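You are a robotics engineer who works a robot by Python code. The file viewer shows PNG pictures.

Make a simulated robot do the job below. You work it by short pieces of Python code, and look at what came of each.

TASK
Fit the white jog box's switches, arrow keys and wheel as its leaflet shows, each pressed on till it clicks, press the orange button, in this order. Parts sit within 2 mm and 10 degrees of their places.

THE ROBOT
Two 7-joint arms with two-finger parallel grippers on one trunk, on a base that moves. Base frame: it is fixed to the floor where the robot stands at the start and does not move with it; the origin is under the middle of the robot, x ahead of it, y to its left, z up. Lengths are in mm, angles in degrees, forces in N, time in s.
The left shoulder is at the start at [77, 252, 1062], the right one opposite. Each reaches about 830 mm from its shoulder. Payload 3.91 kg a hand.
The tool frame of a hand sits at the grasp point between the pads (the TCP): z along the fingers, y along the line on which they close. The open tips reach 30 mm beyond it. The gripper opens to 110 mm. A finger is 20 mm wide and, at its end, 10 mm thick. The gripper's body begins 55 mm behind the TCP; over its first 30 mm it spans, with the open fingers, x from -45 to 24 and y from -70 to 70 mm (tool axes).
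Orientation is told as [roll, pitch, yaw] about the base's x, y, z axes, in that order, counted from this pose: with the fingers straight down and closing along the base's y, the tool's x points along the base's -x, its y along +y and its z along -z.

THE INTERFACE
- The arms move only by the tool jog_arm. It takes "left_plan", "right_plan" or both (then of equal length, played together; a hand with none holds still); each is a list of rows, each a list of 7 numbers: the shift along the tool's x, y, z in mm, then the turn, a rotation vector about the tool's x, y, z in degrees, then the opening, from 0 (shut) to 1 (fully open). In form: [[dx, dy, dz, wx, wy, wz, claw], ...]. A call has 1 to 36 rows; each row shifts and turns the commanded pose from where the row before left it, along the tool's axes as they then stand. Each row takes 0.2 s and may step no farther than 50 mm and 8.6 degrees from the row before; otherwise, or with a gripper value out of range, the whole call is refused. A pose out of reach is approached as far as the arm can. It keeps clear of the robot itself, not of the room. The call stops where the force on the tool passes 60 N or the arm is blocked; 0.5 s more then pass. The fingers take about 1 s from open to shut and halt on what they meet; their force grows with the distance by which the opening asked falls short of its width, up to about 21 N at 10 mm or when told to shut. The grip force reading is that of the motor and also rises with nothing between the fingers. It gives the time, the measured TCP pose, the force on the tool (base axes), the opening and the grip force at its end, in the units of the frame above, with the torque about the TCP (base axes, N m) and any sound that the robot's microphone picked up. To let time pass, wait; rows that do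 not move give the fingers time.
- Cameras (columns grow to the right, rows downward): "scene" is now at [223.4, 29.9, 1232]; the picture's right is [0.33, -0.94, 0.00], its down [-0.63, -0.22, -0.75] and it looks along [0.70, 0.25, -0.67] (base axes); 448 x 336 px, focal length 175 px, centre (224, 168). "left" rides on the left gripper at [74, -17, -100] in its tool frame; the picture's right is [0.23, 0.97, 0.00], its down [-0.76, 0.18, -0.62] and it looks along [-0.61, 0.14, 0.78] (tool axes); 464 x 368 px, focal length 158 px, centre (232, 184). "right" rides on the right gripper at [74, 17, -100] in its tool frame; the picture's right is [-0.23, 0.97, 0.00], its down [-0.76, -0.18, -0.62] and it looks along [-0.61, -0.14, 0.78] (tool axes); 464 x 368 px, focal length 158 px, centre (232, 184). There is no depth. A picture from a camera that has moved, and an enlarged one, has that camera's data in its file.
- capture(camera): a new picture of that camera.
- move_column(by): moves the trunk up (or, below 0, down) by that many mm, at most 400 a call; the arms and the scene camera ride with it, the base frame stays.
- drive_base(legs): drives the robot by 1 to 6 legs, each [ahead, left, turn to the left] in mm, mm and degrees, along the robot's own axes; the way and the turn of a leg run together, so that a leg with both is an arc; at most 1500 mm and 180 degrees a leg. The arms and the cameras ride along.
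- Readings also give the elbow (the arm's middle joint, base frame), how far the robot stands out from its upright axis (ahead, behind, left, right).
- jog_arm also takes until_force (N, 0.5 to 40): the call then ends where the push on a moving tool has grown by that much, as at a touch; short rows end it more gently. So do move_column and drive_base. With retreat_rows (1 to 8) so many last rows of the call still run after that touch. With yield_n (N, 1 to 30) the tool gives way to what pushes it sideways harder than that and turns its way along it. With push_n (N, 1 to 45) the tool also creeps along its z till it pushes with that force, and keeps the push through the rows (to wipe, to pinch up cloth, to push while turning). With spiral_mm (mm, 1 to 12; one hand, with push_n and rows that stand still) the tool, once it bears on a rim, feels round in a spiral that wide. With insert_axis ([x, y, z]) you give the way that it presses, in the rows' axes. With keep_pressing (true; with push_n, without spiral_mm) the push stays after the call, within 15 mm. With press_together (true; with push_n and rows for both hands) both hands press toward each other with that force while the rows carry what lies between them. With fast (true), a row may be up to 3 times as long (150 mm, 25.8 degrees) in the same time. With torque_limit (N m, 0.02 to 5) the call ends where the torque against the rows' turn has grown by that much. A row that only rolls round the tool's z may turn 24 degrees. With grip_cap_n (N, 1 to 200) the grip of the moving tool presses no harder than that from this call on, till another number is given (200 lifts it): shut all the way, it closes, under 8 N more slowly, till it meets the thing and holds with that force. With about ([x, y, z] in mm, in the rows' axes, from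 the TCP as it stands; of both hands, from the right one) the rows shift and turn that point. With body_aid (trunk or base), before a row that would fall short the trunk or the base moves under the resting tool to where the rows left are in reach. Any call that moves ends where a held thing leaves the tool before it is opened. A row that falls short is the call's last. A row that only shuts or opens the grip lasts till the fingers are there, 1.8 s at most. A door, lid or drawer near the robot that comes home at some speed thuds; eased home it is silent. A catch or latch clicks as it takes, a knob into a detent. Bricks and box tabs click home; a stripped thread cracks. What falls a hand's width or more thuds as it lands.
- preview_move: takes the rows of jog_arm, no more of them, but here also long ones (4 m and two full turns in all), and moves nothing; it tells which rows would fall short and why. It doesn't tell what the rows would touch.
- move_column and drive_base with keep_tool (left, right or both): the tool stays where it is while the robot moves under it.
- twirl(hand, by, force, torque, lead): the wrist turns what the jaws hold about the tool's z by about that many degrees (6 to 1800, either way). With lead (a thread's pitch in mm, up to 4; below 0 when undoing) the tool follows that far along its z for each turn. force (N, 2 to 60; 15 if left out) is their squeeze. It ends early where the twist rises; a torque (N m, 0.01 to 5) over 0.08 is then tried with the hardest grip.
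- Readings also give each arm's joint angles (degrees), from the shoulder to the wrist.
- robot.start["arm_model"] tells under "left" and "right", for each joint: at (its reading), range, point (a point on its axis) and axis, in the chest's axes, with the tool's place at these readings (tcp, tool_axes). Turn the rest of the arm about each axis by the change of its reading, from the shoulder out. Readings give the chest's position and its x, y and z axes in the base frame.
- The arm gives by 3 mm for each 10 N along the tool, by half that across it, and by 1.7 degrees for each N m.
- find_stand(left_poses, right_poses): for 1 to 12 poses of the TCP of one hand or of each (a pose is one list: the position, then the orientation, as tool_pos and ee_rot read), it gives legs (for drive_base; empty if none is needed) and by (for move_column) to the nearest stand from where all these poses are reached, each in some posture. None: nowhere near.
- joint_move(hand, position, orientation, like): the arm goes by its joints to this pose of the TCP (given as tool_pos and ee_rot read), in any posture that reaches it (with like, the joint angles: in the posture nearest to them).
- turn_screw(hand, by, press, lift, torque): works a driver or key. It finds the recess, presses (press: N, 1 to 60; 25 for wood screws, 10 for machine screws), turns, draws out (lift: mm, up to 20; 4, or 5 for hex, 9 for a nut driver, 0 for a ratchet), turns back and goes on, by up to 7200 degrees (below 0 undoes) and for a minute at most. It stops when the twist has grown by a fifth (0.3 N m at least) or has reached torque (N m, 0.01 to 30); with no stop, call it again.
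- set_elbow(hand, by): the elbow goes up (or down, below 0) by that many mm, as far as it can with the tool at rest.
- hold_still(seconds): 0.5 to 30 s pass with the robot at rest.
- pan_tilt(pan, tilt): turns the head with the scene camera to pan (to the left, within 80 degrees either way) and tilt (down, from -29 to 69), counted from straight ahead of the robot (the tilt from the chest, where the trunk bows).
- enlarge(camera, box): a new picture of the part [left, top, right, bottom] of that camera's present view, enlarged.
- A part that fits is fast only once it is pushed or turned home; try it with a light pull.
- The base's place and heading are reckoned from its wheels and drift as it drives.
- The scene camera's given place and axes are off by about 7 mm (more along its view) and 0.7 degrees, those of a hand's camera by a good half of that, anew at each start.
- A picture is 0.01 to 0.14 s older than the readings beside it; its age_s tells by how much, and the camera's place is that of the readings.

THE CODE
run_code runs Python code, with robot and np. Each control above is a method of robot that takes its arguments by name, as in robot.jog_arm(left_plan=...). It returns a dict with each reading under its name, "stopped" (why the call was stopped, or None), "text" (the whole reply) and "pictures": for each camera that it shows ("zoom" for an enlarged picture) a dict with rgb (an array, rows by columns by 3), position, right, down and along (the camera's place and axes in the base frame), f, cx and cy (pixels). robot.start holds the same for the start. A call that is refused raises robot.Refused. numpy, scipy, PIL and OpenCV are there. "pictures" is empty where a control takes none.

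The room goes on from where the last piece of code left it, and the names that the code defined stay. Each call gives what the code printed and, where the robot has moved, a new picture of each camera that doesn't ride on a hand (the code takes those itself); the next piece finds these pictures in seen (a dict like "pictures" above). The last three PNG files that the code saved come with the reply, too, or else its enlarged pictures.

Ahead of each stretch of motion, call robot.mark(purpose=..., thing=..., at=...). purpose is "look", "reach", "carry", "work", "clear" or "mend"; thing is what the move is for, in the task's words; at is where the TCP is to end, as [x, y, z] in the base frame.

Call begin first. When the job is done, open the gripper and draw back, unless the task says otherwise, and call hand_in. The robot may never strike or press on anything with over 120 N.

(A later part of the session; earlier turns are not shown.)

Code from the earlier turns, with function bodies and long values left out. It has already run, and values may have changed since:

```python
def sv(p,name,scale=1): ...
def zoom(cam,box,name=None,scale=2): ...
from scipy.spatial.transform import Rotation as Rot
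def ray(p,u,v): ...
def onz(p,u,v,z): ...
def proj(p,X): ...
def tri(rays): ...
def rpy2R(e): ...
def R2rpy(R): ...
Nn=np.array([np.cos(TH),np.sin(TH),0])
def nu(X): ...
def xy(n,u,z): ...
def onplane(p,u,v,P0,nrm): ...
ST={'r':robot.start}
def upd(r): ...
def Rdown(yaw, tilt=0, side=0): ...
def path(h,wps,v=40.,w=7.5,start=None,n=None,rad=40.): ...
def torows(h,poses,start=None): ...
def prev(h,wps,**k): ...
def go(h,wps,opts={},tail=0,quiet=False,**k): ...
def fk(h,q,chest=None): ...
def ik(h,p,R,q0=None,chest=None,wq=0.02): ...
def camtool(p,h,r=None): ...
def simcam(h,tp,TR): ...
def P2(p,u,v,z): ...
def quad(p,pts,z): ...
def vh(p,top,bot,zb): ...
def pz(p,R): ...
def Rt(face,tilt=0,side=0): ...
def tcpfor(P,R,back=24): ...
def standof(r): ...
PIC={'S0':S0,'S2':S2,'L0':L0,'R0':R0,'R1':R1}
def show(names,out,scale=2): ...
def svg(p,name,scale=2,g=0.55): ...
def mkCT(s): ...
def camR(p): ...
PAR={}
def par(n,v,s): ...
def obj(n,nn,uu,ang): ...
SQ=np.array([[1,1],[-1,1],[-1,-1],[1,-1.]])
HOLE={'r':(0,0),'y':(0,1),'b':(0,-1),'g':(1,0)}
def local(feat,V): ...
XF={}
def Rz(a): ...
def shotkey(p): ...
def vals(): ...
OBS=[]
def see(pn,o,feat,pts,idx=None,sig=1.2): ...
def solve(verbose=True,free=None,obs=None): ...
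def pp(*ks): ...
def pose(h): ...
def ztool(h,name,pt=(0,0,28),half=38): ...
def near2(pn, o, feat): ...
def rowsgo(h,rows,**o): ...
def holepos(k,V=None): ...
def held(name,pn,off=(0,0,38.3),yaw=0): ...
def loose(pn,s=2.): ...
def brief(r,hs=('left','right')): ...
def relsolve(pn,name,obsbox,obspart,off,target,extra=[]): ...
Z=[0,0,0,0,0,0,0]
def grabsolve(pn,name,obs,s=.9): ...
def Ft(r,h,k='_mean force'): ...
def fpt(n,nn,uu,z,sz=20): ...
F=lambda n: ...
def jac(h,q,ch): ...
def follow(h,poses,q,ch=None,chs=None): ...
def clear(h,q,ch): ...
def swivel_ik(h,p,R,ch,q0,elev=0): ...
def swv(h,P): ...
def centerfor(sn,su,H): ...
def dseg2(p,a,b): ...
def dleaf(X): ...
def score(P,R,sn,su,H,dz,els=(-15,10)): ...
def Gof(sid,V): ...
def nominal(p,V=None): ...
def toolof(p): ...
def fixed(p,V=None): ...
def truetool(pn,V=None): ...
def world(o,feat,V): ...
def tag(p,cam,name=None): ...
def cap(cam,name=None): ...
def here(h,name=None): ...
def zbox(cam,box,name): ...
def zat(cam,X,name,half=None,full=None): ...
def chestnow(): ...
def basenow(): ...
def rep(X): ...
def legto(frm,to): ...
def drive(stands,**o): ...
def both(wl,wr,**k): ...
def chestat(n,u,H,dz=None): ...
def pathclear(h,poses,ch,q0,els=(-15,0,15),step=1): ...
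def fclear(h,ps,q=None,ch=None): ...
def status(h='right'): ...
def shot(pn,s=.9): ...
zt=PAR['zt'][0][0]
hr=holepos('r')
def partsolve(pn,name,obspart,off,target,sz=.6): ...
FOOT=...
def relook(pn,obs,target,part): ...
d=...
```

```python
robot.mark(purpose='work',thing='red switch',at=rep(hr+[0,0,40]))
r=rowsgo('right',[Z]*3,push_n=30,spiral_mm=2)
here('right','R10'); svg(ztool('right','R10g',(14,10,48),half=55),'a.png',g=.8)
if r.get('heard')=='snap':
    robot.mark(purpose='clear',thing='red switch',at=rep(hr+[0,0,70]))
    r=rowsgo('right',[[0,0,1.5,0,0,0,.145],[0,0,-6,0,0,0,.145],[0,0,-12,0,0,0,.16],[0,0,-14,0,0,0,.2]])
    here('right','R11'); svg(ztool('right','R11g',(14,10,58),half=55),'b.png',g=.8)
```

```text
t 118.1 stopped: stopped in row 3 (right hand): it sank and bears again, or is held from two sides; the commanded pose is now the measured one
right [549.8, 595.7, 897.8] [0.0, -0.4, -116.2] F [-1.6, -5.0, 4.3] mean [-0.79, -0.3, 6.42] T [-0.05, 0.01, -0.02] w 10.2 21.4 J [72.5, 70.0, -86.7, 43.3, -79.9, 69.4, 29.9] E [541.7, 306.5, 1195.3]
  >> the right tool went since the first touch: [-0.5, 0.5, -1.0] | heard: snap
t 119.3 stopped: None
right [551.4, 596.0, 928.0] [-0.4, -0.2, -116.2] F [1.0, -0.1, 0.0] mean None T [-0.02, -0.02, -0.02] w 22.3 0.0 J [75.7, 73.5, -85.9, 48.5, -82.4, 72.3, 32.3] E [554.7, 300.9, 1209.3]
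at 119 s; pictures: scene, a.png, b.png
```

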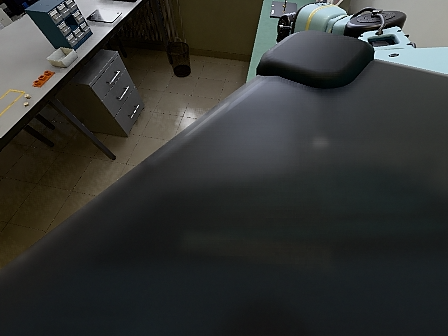

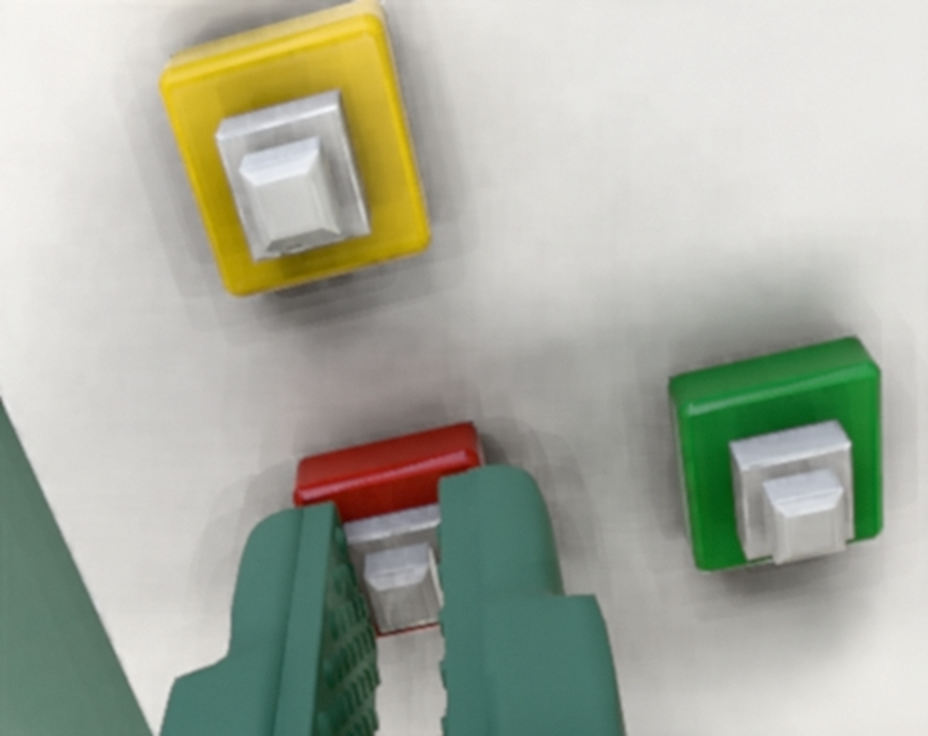

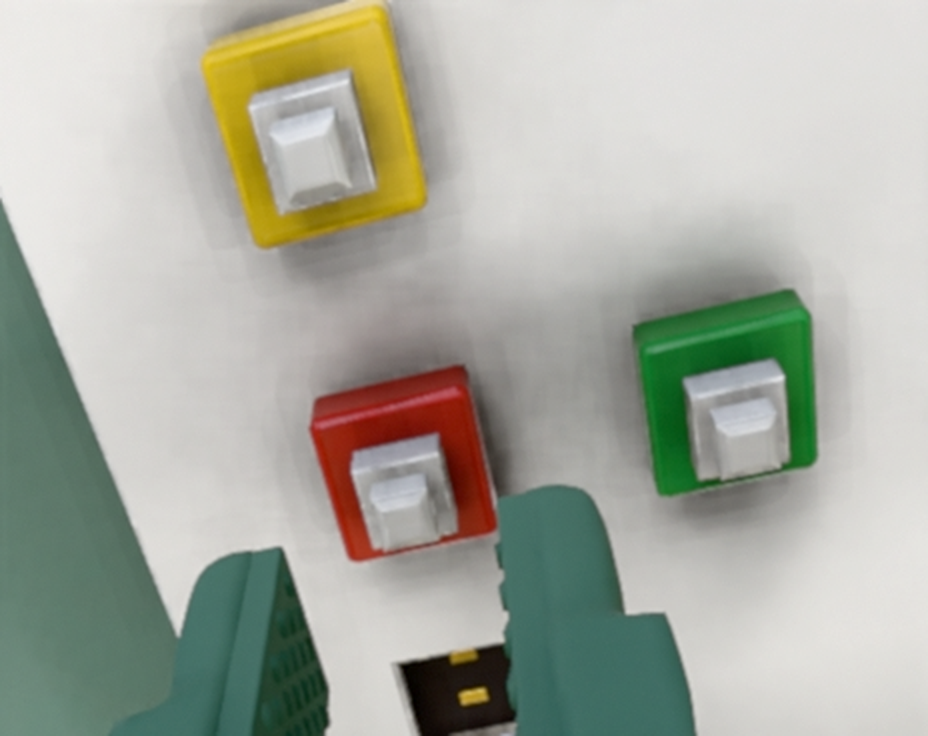

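```python
def relto(frm,to,p,R):
    """pose at stand frm that rides to (p,R) at stand to"""
    Z_=Rz(frm[2]-to[2]); return xy(frm[0],frm[1],0)+Z_@(p-xy(to[0],to[1],0)),Z_@R
def evalfetch(st,top,down,R,verbose=False,c=.25):
    cur=basenow(); p0,R0_=relto(cur,st,top,R); tp,_=pose('right')
    w=[(tp*[1,1,0]*.6+p0*[1,1,0]*.4+[0,0,1080],Rot.from_matrix([_,R0_]).mean().as_matrix(),c),(p0,R0_,c)]
    o=follow('right',path('right',w,v=46),ST['r']['right_joint angles'],chestnow()); q=o[-1][0]; e=max(x[1] for x in o)
    ch=chestat(*st); ps=[(top,R,c)]+path('right',[(x,R,c) for x in down],start=(top,R),v=30); o=follow('right',ps,q,ch); C=[clear('right',x[0],ch) for x in o]
    L=min(C,key=lambda c:c[0][0])[0];W=min(C,key=lambda c:c[1][0])[1]
    print(st,'leaf',round(L[0]),L[1],'wall',round(W[0]),W[1],'err',round(e,1),round(max(x[1] for x in o),1),'minJ4',round(min(x[0][3] for x in o)),o[-1][0].round(0),C[-1][2].round(0)); return w
v=PAR['bsw'][0]; tg=np.array([v[0],v[1],zt+16.1+6+30]); Rr=Rdown(v[2]-90); print(nu(tg),basenow())
for st in [(78,-288,118),(78,-288,122),(78,-288,126),(60,-295,122),(60,-295,126),(40,-295,126),(100,-300,122)]:
    evalfetch(st,xy(505,385,1172),[xy(508,390,1060),xy(503,380,950),tg+[0,0,35],tg],Rr)
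```

```text
[498.25 362.71 871.68] (np.float64(78.74655565297824), np.float64(-288.7824224432555), np.float64(149.52731416520078))
(78, -288, 118) leaf 15 rail wall 20 elbow err 0.2 0.1 minJ4 57 [ 70.  73. -89.  57. -82.  63.  -0.] [ 517.   85. 1196.]
(78, -288, 122) leaf 15 rail wall 16 elbow err 0.2 0.1 minJ4 61 [ 71.  80. -95.  61. -78.  59.   0.] [ 518.   94. 1212.]
(78, -288, 126) leaf 15 rail wall 15 elbow err 0.2 0.3 minJ4 65 [  74.   86. -103.   65.  -74.   56.   -0.] [ 515.  103. 1227.]
(60, -295, 122) leaf 15 rail wall 29 cuff err 0.2 0.1 minJ4 56 [ 70.  79. -94.  56. -75.  60.  -5.] [ 495.   90. 1207.]
(60, -295, 126) leaf 15 rail wall 28 cuff err 0.2 0.3 minJ4 59 [  73.   85. -103.   59.  -70.   56.   -5.] [ 492.  100. 1223.]
(40, -295, 126) leaf 15 rail wall 36 cuff err 0.2 0.1 minJ4 55 [  72.   84. -103.   55.  -67.   56.  -10.] [ 472.  100. 1221.]
(100, -300, 122) leaf 15 rail wall 6 elbow err 0.2 0.1 minJ4 60 [ 71.  77. -93.  60. -80.  61.   2.] [ 529.   91. 1205.]
at 119 s; pictures: none, as the robot has not moved
```

```python
SB=(55,-293,124); top=xy(508,385,1168)
w=evalfetch(SB,top,[xy(514,390,1060),xy(514,385,975),tg+[0,0,35]+Nn*3,tg],Rr)
robot.mark(purpose='reach',thing='blue switch',at=rep(tg-[0,0,5]))
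r=prev('right',w,v=46)
if 'short' not in r['text']:
    r=go('right',w,v=46); status()
    r=drive([SB]); status()
    g=cap('right','R12'); sv(g,'a.png',2)
    svg(zat('right',xy(490,350,835),'R12s',38,g),'b.png',g=.8)
```

```text
(55, -293, 124) leaf 15 rail wall 26 cuff err 0.2 0.1 minJ4 57 [ 71.  82. -99.  57. -72.  58.  -6.] [ 491.   95. 1216.]
8 rows: every row is in reach
t 121.5 stopped: None
right [612.8, 563.5, 1167.1] [0.0, 0.1, -80.8] F [-0.3, -0.7, 0.1] mean None T [0.0, 0.01, 0.03] w 27.6 0.2 J [100.4, 83.5, -69.7, 55.7, -102.7, 108.2, -6.4] E [600.0, 266.9, 1267.7]
TCP [ 197.2  513.9 1166.9] face -54.1 leaf 143 elbow wall 235 elbow elbow [ 315.  245. 1266.] swivel -20
legs [[15.0, 20.0, -26.0]] -> [  58.4 -295.7  123.7] None None
TCP [ 505.4  384.9 1166.6] face -79.4 leaf 76 tip wall 36 cuff elbow [ 497.   91. 1265.] swivel -20
at 123 s; pictures: scene, a.png, b.png
```

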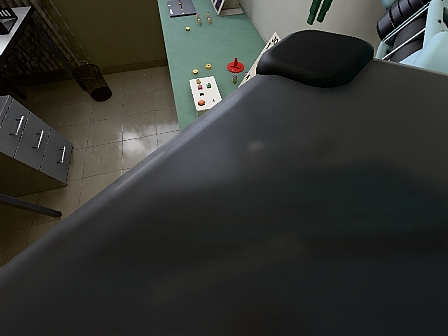

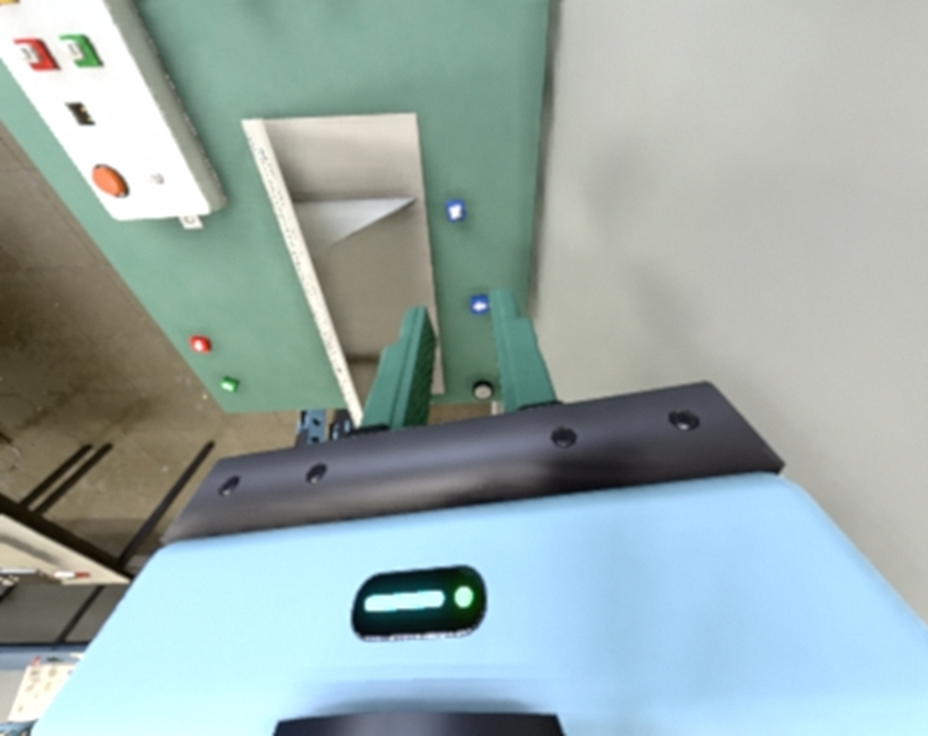

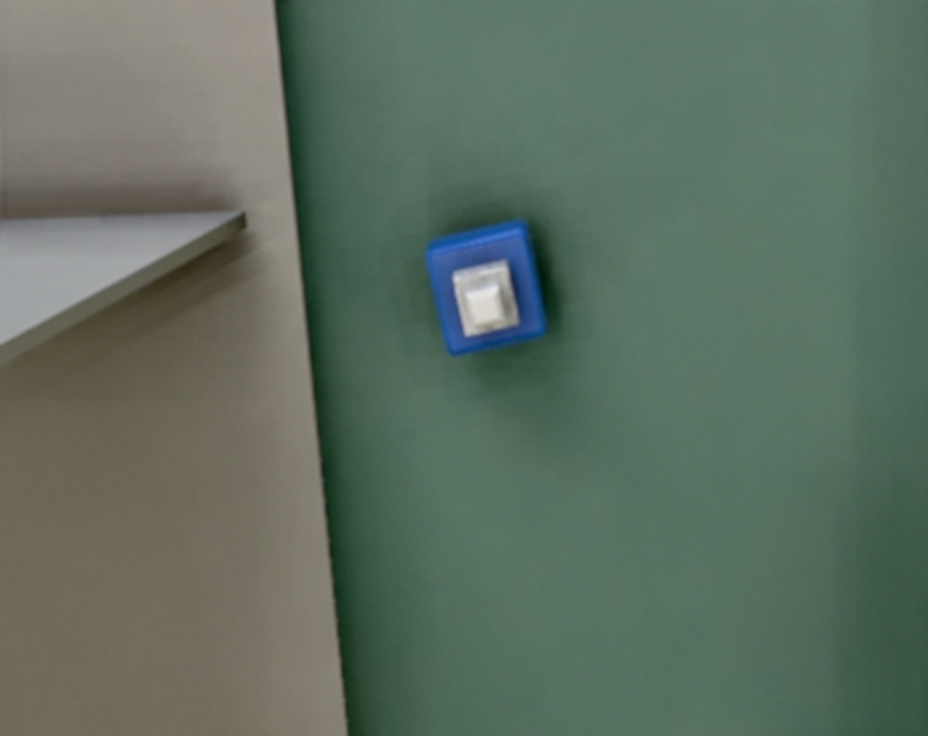

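```python
g=PIC['R12']
svg(zat('right',xy(526,229,831),'R12k',25,g),'a.png',g=.8)
svg(zat('right',xy(135,490,860),'R12h',38,g),'b.png',g=1)
```

```text
at 123 s; pictures: a.png, b.png
```

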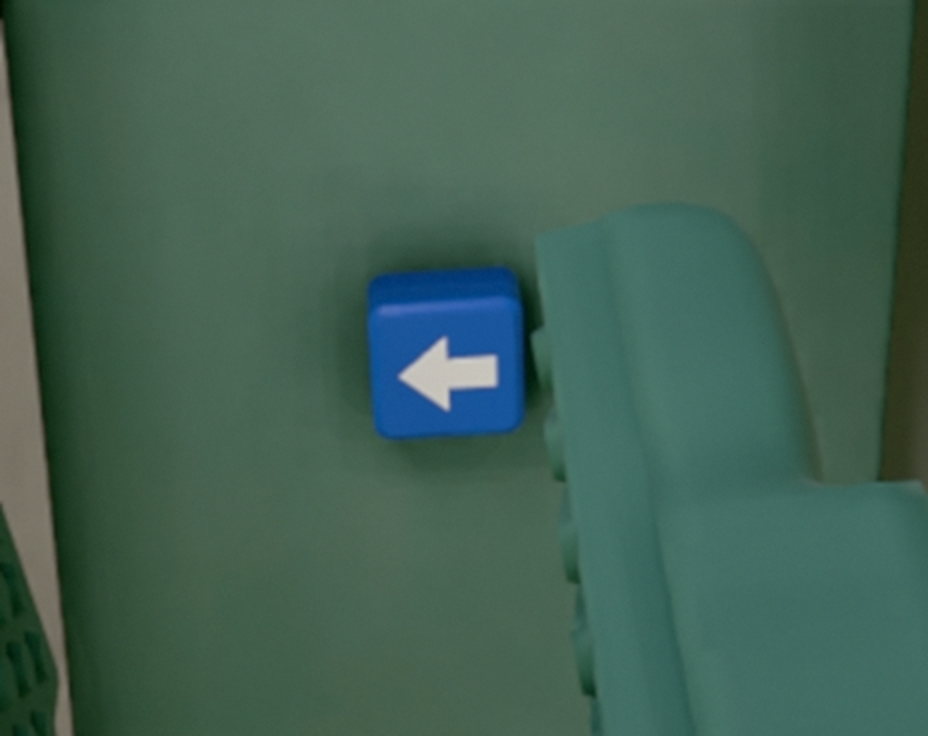

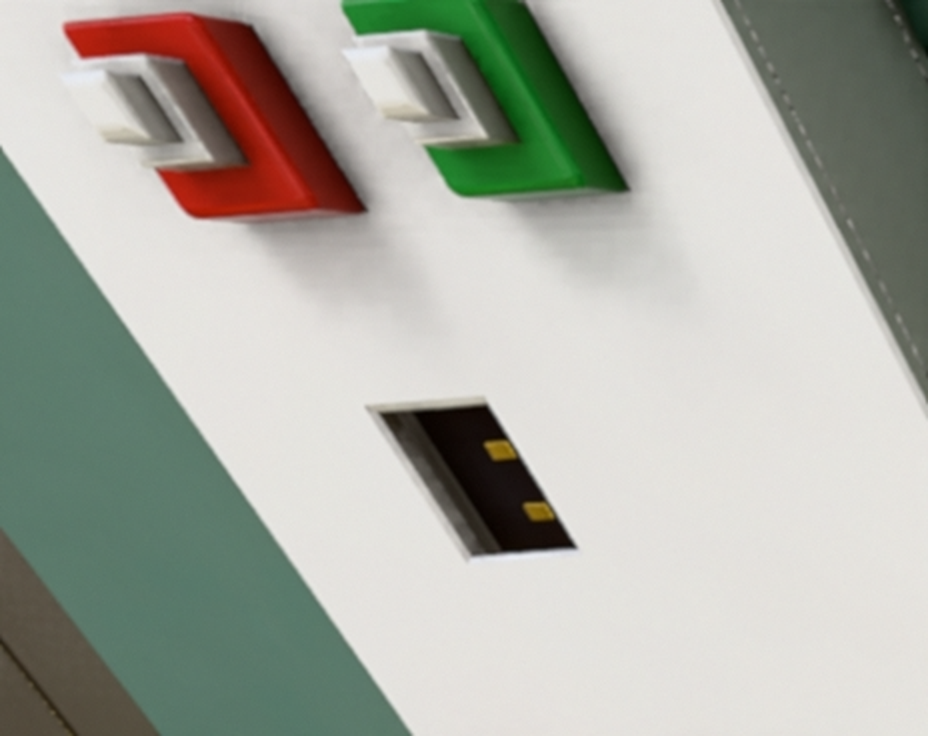

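```python
shot('R12')
see('R12s','bsw','collar',[(452,273),(508,261),(519,324),(465,336)]);see('R12k','bkey','arrow',[(397,376),(447,335),(449,412),(497,354),(498,386)],sig=1.5)
see('R12h','box','holeb',[(363,405),(485,396),(582,553),(468,562)],sig=2);see('R12','leafTL','pt',[(242,120)],sig=.8)
solve(4); pp('d_G3'); print(basenow())
v=PAR['bsw'][0]; zt=PAR['zt'][0][0]; tg=np.array([v[0],v[1],zt+16.1+6+30]); Rr=Rdown(v[2]-90)
wps=[(xy(513,388,1060),Rr,.25),(xy(513,384,975),Rr,.25),(tg+[0,0,35]+Nn*2,Rr,.25),(tg,Rr,.25)]
ps=path('right',wps,v=30); q=fclear('right',ps); r=prev('right',wps,v=30)
C=[clear('right',x[0],chestnow()) for x in follow('right',ps,ST['r']['right_joint angles'],chestnow())]
if 'short' not in r['text'] and min(min(c[0][0],c[1][0]) for c in C)>12:
    r=go('right',wps,v=30); status()
    tp,R=here('right','R13'); print(R.T@(tg-tp))
    svg(ztool('right','R13g',(0,0,36),half=38),'a.png',g=.8)
```

```text
res px: [('R12s', 'collar', 1.5), ('R12k', 'arrow', 0.8), ('R12h', 'holeb', 0.9), ('R12', 'pt', 4.4)]
d_G3 [ 1.01 -0.44  0.08 -1.71] +- [1.78 1.91 0.14 0.8 ]
(np.float64(58.18615603267305), np.float64(-295.14249557562306), np.float64(123.37789232352071))
leaf [78, 73, 74, 54, 33, 28, 27, 35, 38, 25, 18, 16] rail 
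wall [31, 29, 27, 26, 26, 26, 27, 29, 32, 36, 40, 41] cuff 
end [ 67.  81. -91.  56. -75.  60.  -4.] [ 494.   91. 1208.] err 0.1 swivel 28
12 rows: every row is in reach
t 126.2 stopped: None
right [812.7, 294.7, 873.5] [0.2, -0.1, -107.1] F [-0.1, 1.1, -0.5] mean None T [0.0, 0.0, 0.01] w 27.6 0.1 J [62.3, 79.7, -85.4, 54.4, -76.0, 61.4, -4.6] E [681.1, 53.6, 1205.9]
TCP [498.9 362.9 872.1] face -80.9 leaf 16 rail wall 42 cuff elbow [ 490.   92. 1201.] swivel 26
[-0.23 -0.38  0.34]
at 126 s; pictures: scene, a.png
```

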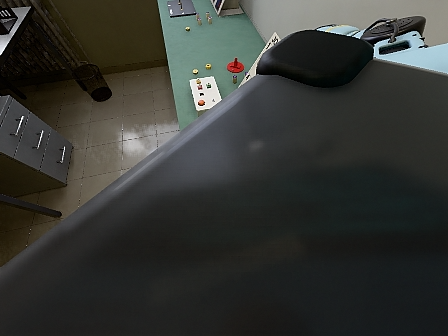

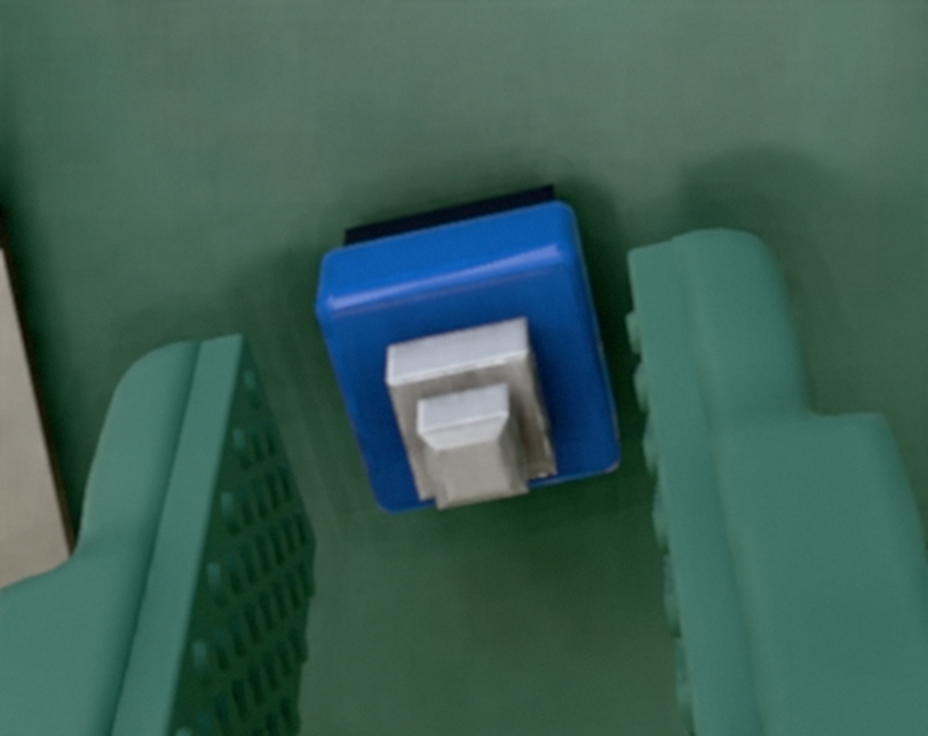

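```python
OBS[:]=[o for o in OBS if not(o[0]=='R12' and o[1]=='leafTL')]
c=grabsolve('R13','bsw',[('R13g','collar',[(385,386),(529,351),(557,474),(420,500)]),('R13g','collarb',[(388,347),(526,316)]),('R13g','foot',[(345,231),(553,185)])])
tp,R=truetool('R13'); dy=(PAR['bsw'][0][2]-R2rpy(R)[2]+45)%90-45
assert np.abs(c[:2]).max()<4 and 48<c[2]<56
r=rowsgo('right',[[c[0],c[1],c[2]-47.3,0,0,-dy,.16],[0,0,0,0,0,0,.16],[0,0,0,0,0,0,0]])
tp,R=here('right','R14'); svg(ztool('right','R14g',(0,0,36),half=38),'a.png',g=.8)
assert 8.5<r['right_grip_width']<12
robot.mark(purpose='carry',thing='blue switch',at=rep(holepos('b')+[0,0,40]))
wps=[(tp+[0,0,38]+Nn*2,None,0),(xy(513,384,975),None,0),(xy(513,388,1060),None,0),(xy(503,385,1172),None,0)]
q=fclear('right',path('right',wps,v=34))
r=go('right',wps,v=34); status()
svg(ztool('right','R15g',(0,0,36),half=38),'b.png',g=.8)
```

```text
res px: [('R13g', 'collar', 1.7), ('R13g', 'collarb', 1.1), ('R13g', 'foot', 1.4)]
tool [812.37 297.4  871.6 ] [   0.06   -0.22 -106.97] part base in tool [-2.28  0.14 51.93] part yaw -16.92956796354756 tool yaw diff 0.04006944054773953
t 127.3 stopped: None
right [811.4, 293.1, 867.6] [0.2, -0.1, -107.1] F [-0.1, 0.3, 1.4] mean [0.59, 0.05, 0.15] T [0.04, 0.01, -0.02] w 10.1 21.2 J [61.5, 79.7, -85.6, 54.6, -75.5, 60.5, -4.7] E [685.7, 55.9, 1203.8]
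leaf [18, 27, 41, 32, 28, 28, 46, 73, 69, 74, 78] rail 
wall [39, 35, 32, 29, 27, 26, 27, 30, 33, 37, 38] cuff 
end [  97.   82.  -64.   56. -105.  110.   -5.] [ 495.   93. 1264.] err 0.2 swivel -22
t 129.9 stopped: None
right [824.0, 310.4, 1171.9] [0.1, 0.1, -107.2] F [0.6, 0.7, -0.4] mean None T [0.01, -0.02, 0.02] w 10.1 21.1 J [101.3, 83.3, -69.6, 56.4, -103.0, 109.1, -4.5] E [691.9, 51.1, 1267.9]
TCP [ 504.   382.  1170.9] face -80.8 leaf 78 tip wall 36 cuff elbow [ 498.   89. 1265.] swivel -21
at 130 s; pictures: scene, a.png, b.png
```

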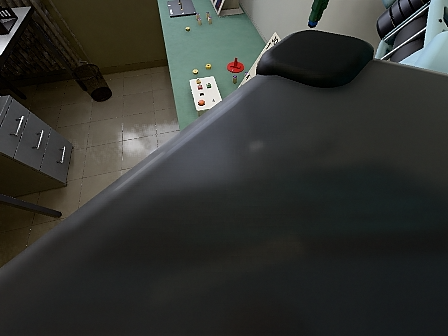

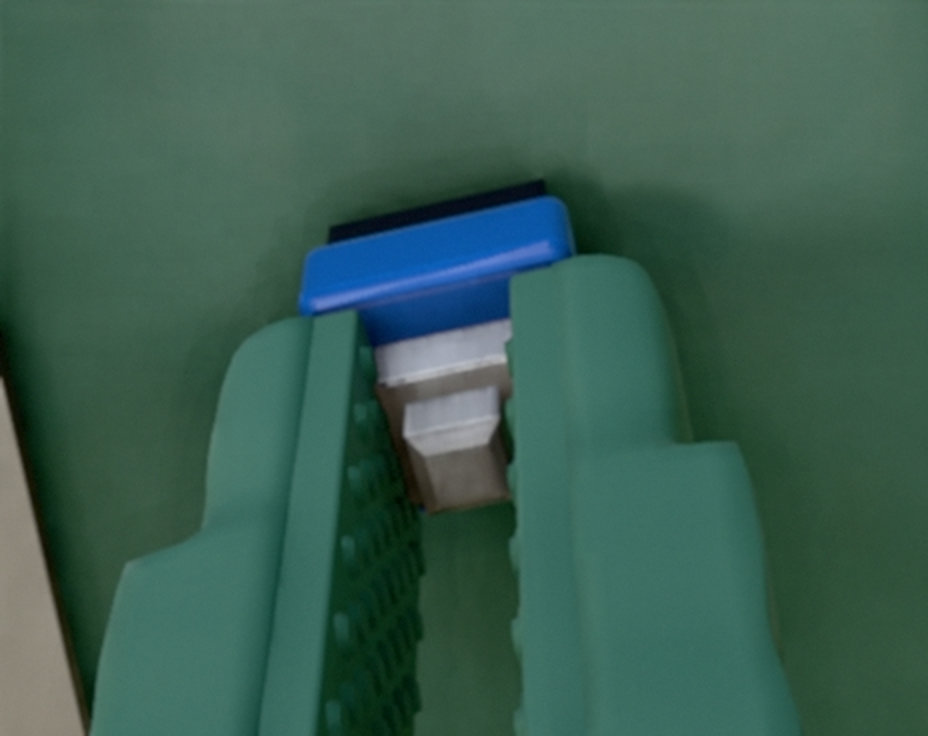

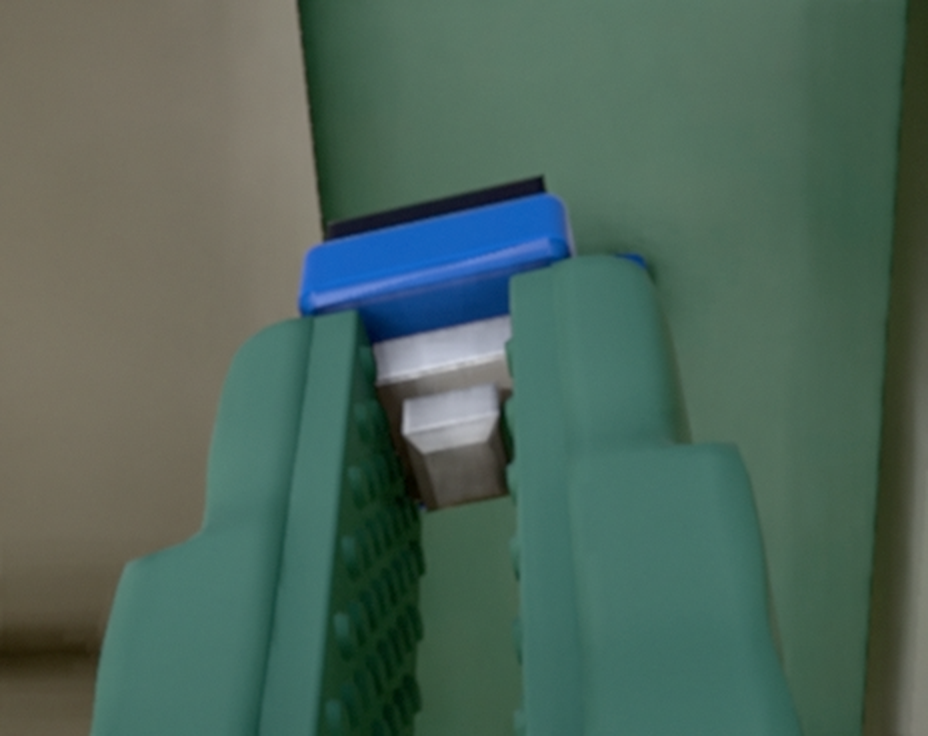

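```python
def chain(st,segs,q=None,start=None,h='right',v=40):
    ch=chestat(*st); q=np.array(q if q is not None else ST['r'][h+'_joint angles']); start=start or fk(h,q,ch)[:2]; print(st,'shoulder',nu(fk(h,q,ch)[2][1]).round(0))
    for nm,w in segs:
        ps=path(h,[(a,b,0) for a,b in w],start=start,v=v); o=follow(h,ps,q,ch); C=[clear(h,x[0],ch) for x in o]; q=o[-1][0]; start=ps[-1][:2]
        L=min(C,key=lambda c:c[0][0])[0];W=min(C,key=lambda c:c[1][0])[1]
        print('   ',nm,'leaf',round(L[0]),L[1],'wall',round(W[0]),W[1],'err',round(max(x[1] for x in o),1),q.round(0),C[-1][2].round(0))
hb=holepos('b');hr=holepos('r');hg=holepos('g')
segs=[('hb',[(hb+[0,0,150],Rt(-90)),(hb+[0,0,40],Rt(-90))]),
      ('top',[(hb+[0,0,120],Rt(-90)),(xy(330,400,1175),Rt(-90)),(xy(520,260,1165),Rt(-88.5))]),
      ('bkey',[(xy(526,260,1050),Rt(-88.5)),(xy(526,232,900),Rt(-88.5)),(xy(526,229,852),Rt(-88.5))]),
      ('up',[(xy(526,232,900),Rt(-88.5)),(xy(526,260,1050),Rt(-88.5)),(xy(515,265,1165),Rt(-88.5)),(xy(330,400,1165),Rt(-50)),(hb+[0,0,150],Rt(0)),(hb+[0,0,45],Rt(0))]),
      ('rkey',[(hb+[0,0,110],Rt(0)),(xy(55,178,930),Rt(-19)),(xy(55,178,852),Rt(-19))]),
      ('hr',[(xy(55,178,940),Rt(-19)),(hr+[0,0,110],Rt(-90)),(hr+[0,0,45],Rt(-90))]),
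      ('gkey',[(hr+[0,0,110],Rt(-90)),(xy(56,86,930),Rt(-38)),(xy(56,86,852),Rt(-38))]),
      ('hg',[(xy(56,86,940),Rt(-38)),(hg+[0,0,110],Rt(-180)),(hg+[0,0,45],Rt(-180))])]
for st in [(58,-295,145),(20,-290,140),(-20,-285,135),(-20,-285,145)]: chain(st,segs)
```

```text
(58, -295, 145) shoulder [ 192.  -80. 1255.]
    hb leaf 112 elbow wall 217 elbow err 0.2 [ 71.  75. -86.  60. -85.  67.  39.] [ 285.  237. 1204.]
    top leaf 28 tip wall 16 cuff err 0.1 [ 95. 143. -74.  94. -86. 104.   5.] [ 523.  -39. 1278.]
    bkey leaf 48 rail wall 12 cuff err 0.1 [ 111.  144. -124.   88. -100.   63.    3.] [ 517.  -45. 1184.]
    up leaf 23 tip wall 12 cuff err 0.1 [ 64.  75. -74.  61. -89.  70. -50.] [ 290.  234. 1196.]
    rkey leaf 80 elbow wall 191 elbow err 0.3 [  54.   79.  -85.  122. -120.   63.   34.] [ 321.  222. 1193.]
    hr leaf 81 elbow wall 191 elbow err 0.3 [ 68.  65. -72.  39. -90.  74.  27.] [ 237.  242. 1178.]
    gkey leaf 74 elbow wall 184 elbow err 0.1 [  50.   74.  -87.  135. -132.   70.   71.] [ 304.  222. 1166.]
    hg leaf 74 elbow wall 170 elbow err 0.1 [ 65.  70. -72.  41. -87.  73. 114.] [ 263.  239. 1184.]
(20, -290, 140) shoulder [ 172.  -87. 1255.]
    hb leaf 116 elbow wall 216 elbow err 0.2 [ 72.  71. -84.  58. -87.  69.  36.] [ 273.  226. 1196.]
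    top leaf 28 tip wall 24 cuff err 0.1 [ 95. 137. -73.  88. -88. 105.   1.] [ 502.  -38. 1276.]
    bkey leaf 41 cuff wall 20 cuff err 0.1 [ 120.  142. -122.   83. -105.   71.   -3.] [ 488.  -57. 1151.]
    up leaf 23 tip wall 20 cuff err 0.1 [ 73.  71. -85.  58. -87.  70. -54.] [ 274.  226. 1199.]
    rkey leaf 85 elbow wall 194 elbow err 0.3 [  64.   79.  -96.  123. -120.   62.   31.] [ 319.  207. 1199.]
    hr leaf 86 elbow wall 194 elbow err 0.2 [ 75.  61. -82.  35. -86.  73.  23.] [ 215.  236. 1182.]
    gkey leaf 81 elbow wall 185 elbow err 0.2 [  61.   74. -100.  136. -133.   68.   69.] [ 304.  210. 1178.]
    hg leaf 82 elbow wall 172 elbow err 13.5 [ 73.  65. -83.  36. -83.  72. 109.] [ 240.  233. 1186.]
(-20, -285, 135) shoulder [ 149.  -96. 1255.]
    hb leaf 126 elbow wall 216 elbow err 0.2 [ 72.  67. -82.  54. -89.  71.  32.] [ 256.  213. 1188.]
    top leaf 28 tip wall 32 rail err 0.2 [ 96. 129. -72.  82. -90. 105.  -4.] [ 477.  -35. 1274.]
    bkey leaf 33 cuff wall 25 rail err 0.1 [ 121.  134. -125.   76. -101.   69.   -8.] [ 466.  -50. 1160.]
    up leaf 23 tip wall 25 rail err 0.1 [ 73.  67. -82.  55. -89.  71. -58.] [ 257.  213. 1191.]
    rkey leaf 81 elbow wall 199 elbow err 0.3 [  62.   79.  -93.  123. -120.   62.   26.] [ 322.  184. 1197.]
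    hr leaf 83 elbow wall 199 elbow err 0.2 [ 76.  54. -79.  27. -89.  75.  17.] [ 184.  226. 1175.]
    gkey leaf 74 elbow wall 189 elbow err 7.8 [  58.   76.  -97.  136. -134.   67.   63.] [ 314.  184. 1179.]
    hg leaf 75 elbow wall 178 elbow err 13.4 [ 74.  58. -79.  27. -87.  74. 103.] [ 205.  223. 1177.]
(-20, -285, 145) shoulder [ 114.  -70. 1255.]
    hb leaf 129 tip wall 264 elbow err 0.1 [ 73.  84. -93.  65. -79.  62.  34.] [ 256.  231. 1226.]
    top leaf 28 tip wall 32 rail err 0.2 [ 92. 144. -75.  79. -86. 101. -10.] [ 444.  -33. 1293.]
    bkey leaf 23 cuff wall 25 rail err 0.1 [ 112.  144. -122.   73.  -94.   64.  -14.] [ 437.  -33. 1179.]
    up leaf 23 tip wall 25 rail err 0.1 [ 65.  85. -84.  66. -81.  64. -56.] [ 260.  229. 1224.]
    rkey leaf 131 elbow wall 217 elbow err 0.2 [  57.   91.  -97.  129. -124.   54.   33.] [ 292.  212. 1237.]
    hr leaf 133 elbow wall 216 elbow err 0.3 [ 67.  76. -81.  47. -80.  68.  24.] [ 218.  243. 1201.]
    gkey leaf 124 elbow wall 209 elbow err 27.6 [  51.   86. -100.  141. -142.   61.   73.] [ 277.  219. 1212.]
    hg leaf 90 cam wall 199 elbow err 29.2 [ 65.  79. -84.  46. -75.  67. 108.] [ 233.  239. 1207.]
at 130 s; pictures: none, as the robot has not moved
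```

```python
FS2=(12,-289,139)
r=drive([FS2]); status()
V=vals(); hb=holepos('b'); Rb=Rdown(V['box'][2]-90)
wps=[(hb+[0,0,140],Rb,0),(hb+[0,0,47.5+12],Rb,0)]
q=fclear('right',path('right',wps,v=40)); r=prev('right',wps,v=40)
if 'short' not in r['text']:
    r=go('right',wps,v=38); status()
    g=cap('right','R16'); sv(g,'a.png',2)
    svg(ztool('right','R16g',(22,12,50),half=58),'b.png',g=.8)
```

```text
legs [[35.0, 31.0, 16.0]] -> [  12.3 -288.5  139.7] None None
TCP [ 256.8  484.5 1171.5] face -65.0 leaf 136 elbow wall 219 elbow elbow [ 331.  201. 1267.] swivel -21
leaf [133, 128, 124, 122, 121, 122, 120, 118, 118] elbow 
wall [216, 216, 220, 227, 239, 252, 262, 271, 274] elbow 
end [ 74.  72. -83.  59. -88.  72.  35.] [ 276.  221. 1201.] err 0.2 swivel 11
9 rows: every row is in reach
t 134.3 stopped: None
right [530.3, 560.5, 919.3] [0.0, 0.2, -115.8] F [0.1, 1.0, -0.3] mean None T [-0.01, 0.01, -0.02] w 10.1 20.2 J [71.2, 71.9, -78.5, 59.1, -89.6, 73.0, 35.4] E [549.5, 265.6, 1202.5]
TCP [129.6 476.1 919. ] face -89.6 leaf 114 elbow wall 272 elbow elbow [ 278.  220. 1198.] swivel 9
at 134 s; pictures: scene, a.png, b.png
```

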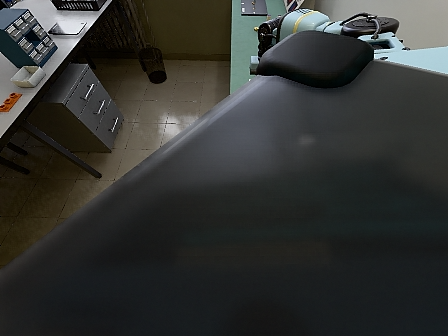

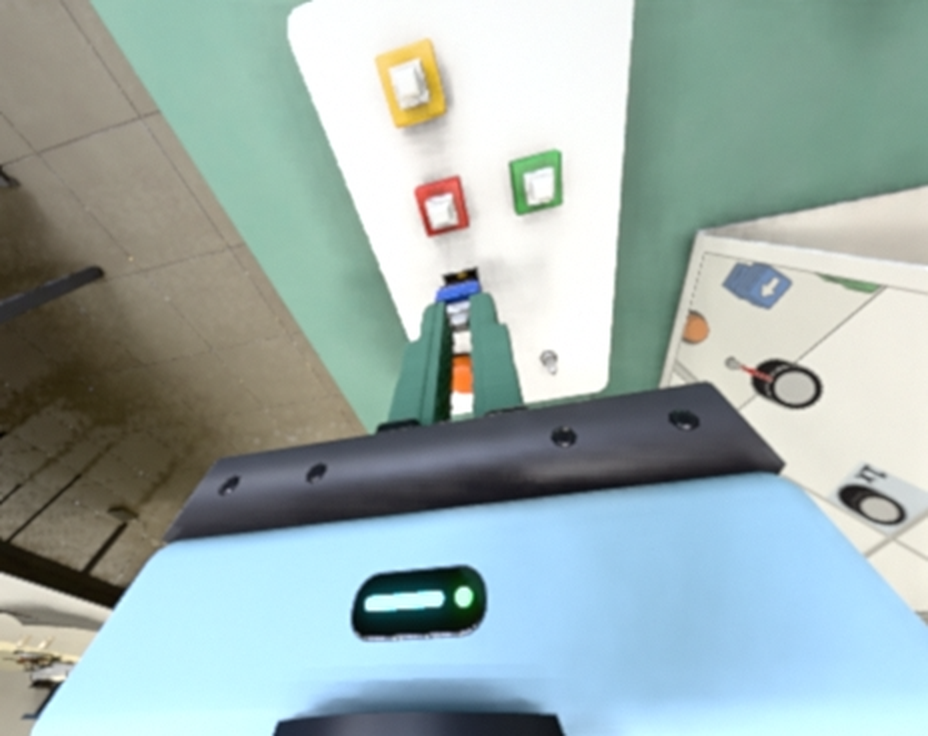

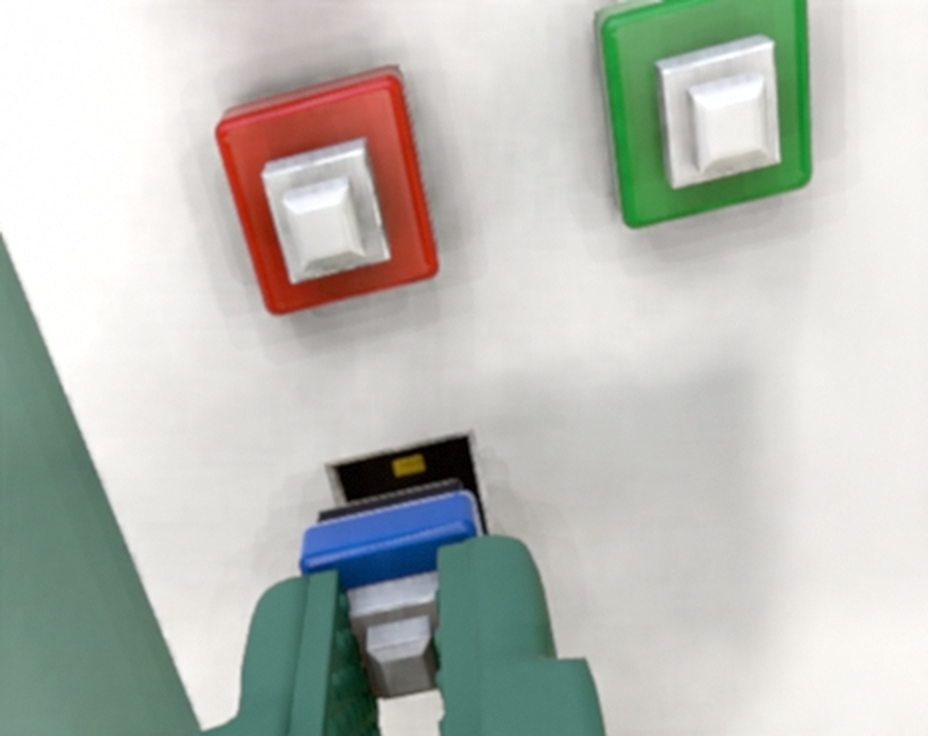

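```python
shot('R16')
see('R16g','box','colr',[(262,174),(366,150),(391,259),(292,284)],sig=2);see('R16g','box','colg',[(660,70),(774,45),(781,161),(672,189)],sig=2)
see('R16g','box','holeb',[(324,465),(475,429)],idx=near2('R16g','box','holeb'));see('R16','leafBL','pt',[(697,230)],sig=.8)
solve(4); pp('d_G4'); print(basenow())
d,FOOT=partsolve('R16','bswH',[('R16g','foot',[(319,512),(459,478)]),('R16g','collarb',[(349,591),(436,571)])],(0,0,47.8),holepos('b'),.8)
```

```text
res px: [('R16g', 'colr', 1.2), ('R16g', 'colg', 2.0), ('R16g', 'holeb', 0.7), ('R16', 'pt', 0.7)]
d_G4 [-0.71  0.52  0.09 -1.38] +- [3.08 2.32 0.25 0.78]
(np.float64(10.388100994671538), np.float64(-288.3104408434319), np.float64(139.693671503335))
res px: [('R16g', 'foot', 0.7), ('R16g', 'collarb', 1.6)]
tool [528.62 560.35 919.62] [  -0.03    0.05 -115.71] part in tool [ 0.52 -0.27 47.97] yaw 0.42216409483586403 vs box 0.43020775622383667 tilt [0.19 0.11] 
 target-part (tool axes) [-0.29  1.41 13.04] base [  1.15  -0.87 -13.04]
at 134 s; pictures: none, as the robot has not moved
```

```python
robot.mark(purpose='work',thing='blue switch',at=rep(hb+[0,0,40]))
r=rowsgo('right',[[d[0],d[1],6,0,0,.4,0],[0,0,4.5,0,0,0,0]])
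r=rowsgo('right',[Z]*3,push_n=30,spiral_mm=2)
here('right','R17'); svg(ztool('right','R17g',(22,12,45),half=58),'a.png',g=.8)
if r.get('heard')=='snap':
    robot.mark(purpose='clear',thing='blue switch',at=rep(hb+[0,0,70]))
    r=rowsgo('right',[[0,0,1.5,0,0,0,.145],[0,0,-6,0,0,0,.145],[0,0,-12,0,0,0,.16],[0,0,-14,0,0,0,.2]])
    here('right','R18'); svg(ztool('right','R18g',(22,12,58),half=58),'b.png',g=.8)
    svg(zat('right',xy(172,420,868),'R18s',20),'c.png',g=1)
```

```text
t 135.0 stopped: None
right [531.2, 558.1, 908.5] [0.0, 0.1, -116.3] F [0.1, -0.2, 0.3] mean None T [-0.02, 0.02, 0.02] w 10.1 21.2 J [69.9, 71.3, -78.7, 58.4, -89.2, 71.6, 35.7] E [547.7, 267.0, 1195.5]
t 137.6 stopped: stopped in row 3 (right hand): it sank and bears again, or is held from two sides; the commanded pose is now the measured one
right [530.4, 558.8, 899.5] [0.0, -0.2, -116.4] F [-1.6, -3.4, 0.9] mean [0.44, -0.49, 7.25] T [-0.08, 0.05, -0.02] w 10.1 21.0 J [69.0, 70.1, -78.6, 56.2, -88.9, 71.0, 34.6] E [542.5, 268.2, 1186.9]
  >> the right tool went since the first touch: [0.3, 0.5, -0.8]
at 138 s; pictures: scene, a.png
```

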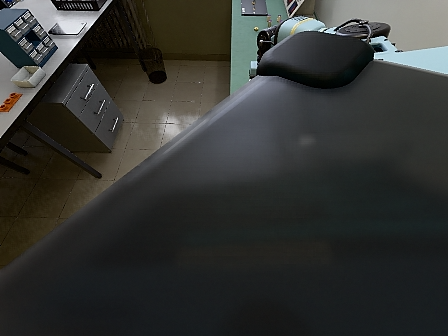

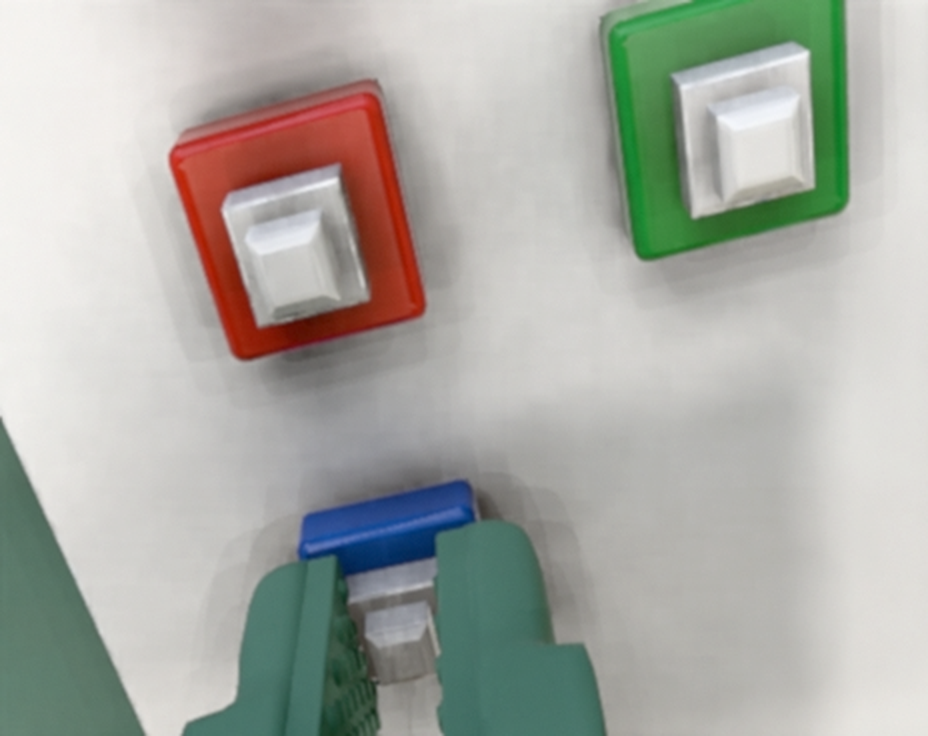

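```python
r=rowsgo('right',[[0,0,3,0,0,0,0]]*5+[Z,Z],until_force=36)
here('right','R17'); svg(ztool('right','R17g',(22,12,45),half=58),'a.png',g=.8)
```

```text
t 139.1 stopped: None
right [530.5, 558.9, 899.1] [-0.1, 0.1, -116.4] F [-0.5, -3.0, 36.8] mean [0.04, -2.64, 35.76] T [-0.23, 0.02, 0.1] w 10.1 20.9 J [68.5, 69.5, -78.3, 55.0, -88.7, 70.5, 33.9] E [540.8, 268.6, 1183.4]
at 139 s; pictures: scene, a.png
```

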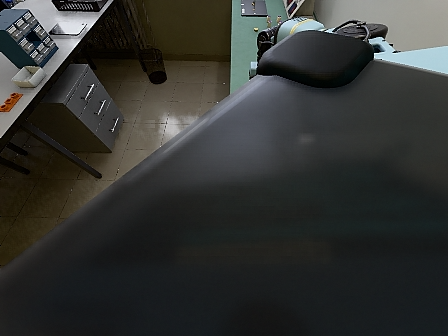

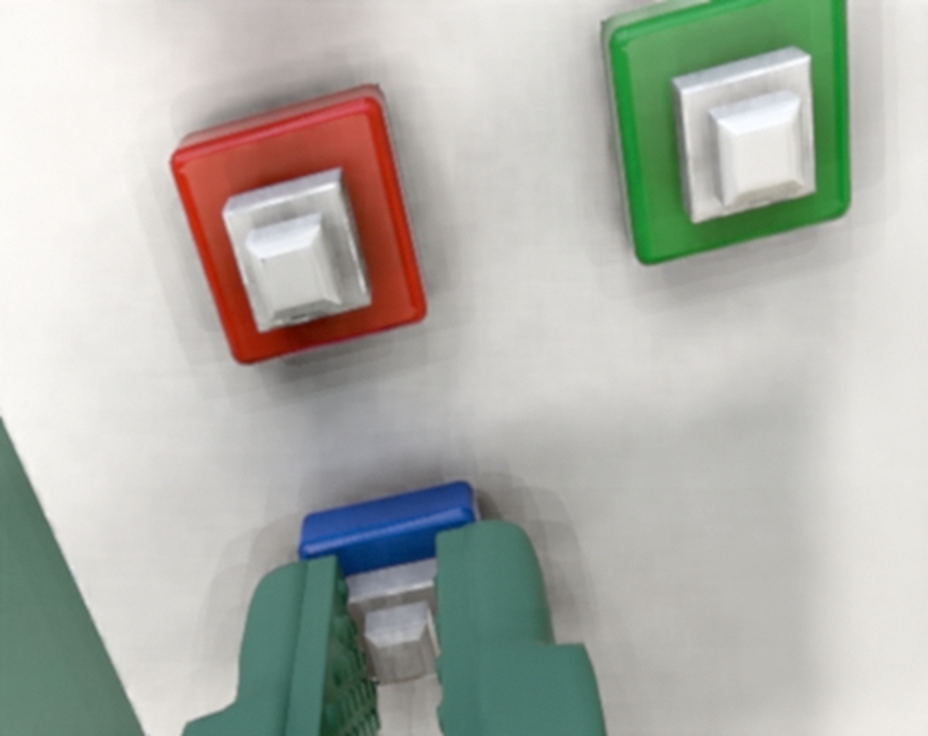

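```python
robot.mark(purpose='mend',thing='blue switch',at=rep(hb+[0,0,40]))
r=rowsgo('right',[[0,0,-8,0,0,0,0],[-.5,0,-7,0,0,0,0],[0,0,-4,0,0,0,0],[0,0,-6,0,0,0,0],[0,0,-6,0,0,0,0],Z,[0,0,4,0,0,0,0]])
here('right','R19'); svg(ztool('right','R19g',(22,12,50),half=58),'a.png',g=.8)
```

```text
t 140.9 stopped: None
right [531.7, 559.9, 909.9] [0.1, 0.0, -116.3] F [-0.8, -0.5, -0.2] mean None T [0.04, 0.04, 0.0] w 10.1 21.6 J [69.6, 71.0, -77.8, 57.5, -89.6, 72.1, 35.1] E [546.1, 266.5, 1195.8]
at 141 s; pictures: scene, a.png
```

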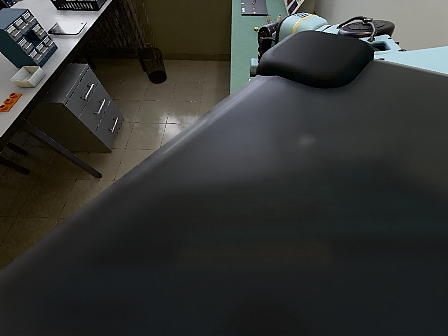

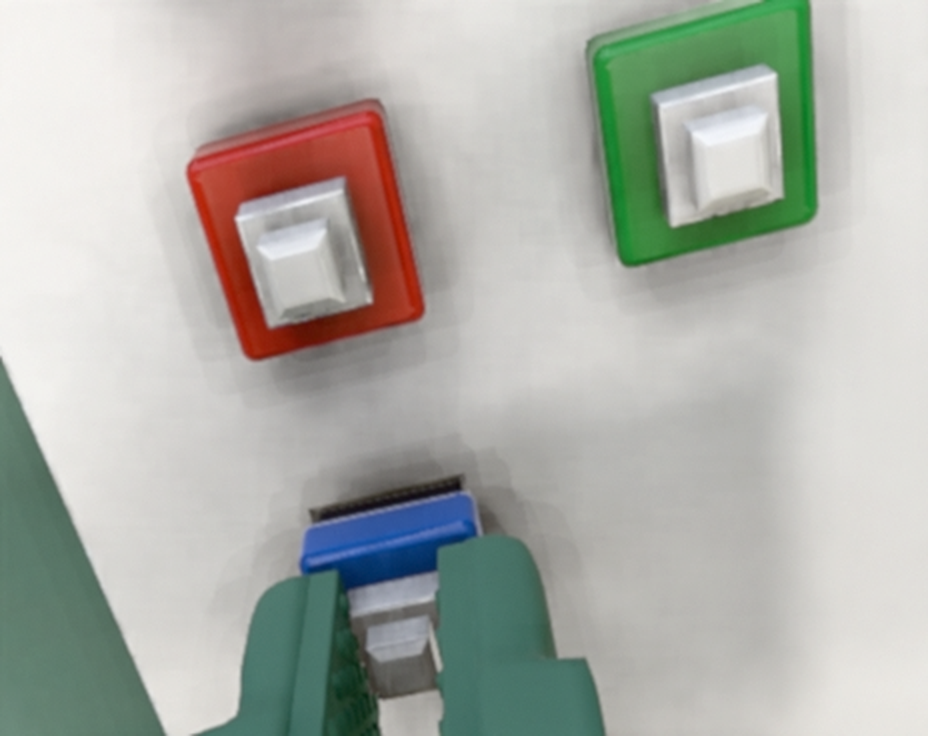

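```python
d=relook('R19',[('R19g','colr',[(235,217),(346,191),(374,303),(269,329)]),('R19g','colg',[(654,103),(777,76),(784,198),(671,228)]),('R19g','holeb',[(308,510),(465,474)])],holepos('b'),FOOT)
assert np.abs(d[:2]).max()<3.5
r=rowsgo('right',[[d[0],d[1],max(0,d[2]-2),0,0,0,0]])
r=rowsgo('right',[Z]*3,push_n=32,spiral_mm=2)
here('right','R20'); svg(ztool('right','R20g',(22,12,45),half=58),'a.png',g=.8)
```

```text
res px: [('R19g', 'colr', 1.6), ('R19g', 'colg', 1.9), ('R19g', 'holeb', 0.8)]
target-part (tool) [-1.47 -0.36  2.38] yaw vs box -0.4336121352991711
t 141.4 stopped: None
right [532.1, 558.3, 909.2] [0.1, 0.0, -116.3] F [-0.7, -0.7, -1.6] mean None T [0.03, 0.02, -0.02] w 10.1 21.0 J [69.5, 71.1, -77.9, 58.0, -89.6, 71.9, 35.5] E [546.1, 266.5, 1195.8]
t 144.4 stopped: stopped in row 3 (right hand): it sank and bears again, or is held from two sides; the commanded pose is now the measured one
right [529.9, 557.5, 899.0] [-0.1, -0.3, -116.2] F [-1.9, -4.0, 3.2] mean [-0.95, -0.61, 8.51] T [-0.08, 0.0, 0.0] w 10.1 20.8 J [68.4, 70.1, -77.6, 56.2, -89.0, 71.1, 34.4] E [541.9, 268.7, 1189.4]
  >> the right tool went since the first touch: [-0.4, 0.0, -6.0] | heard: snap
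at 144 s; pictures: scene, a.png
```

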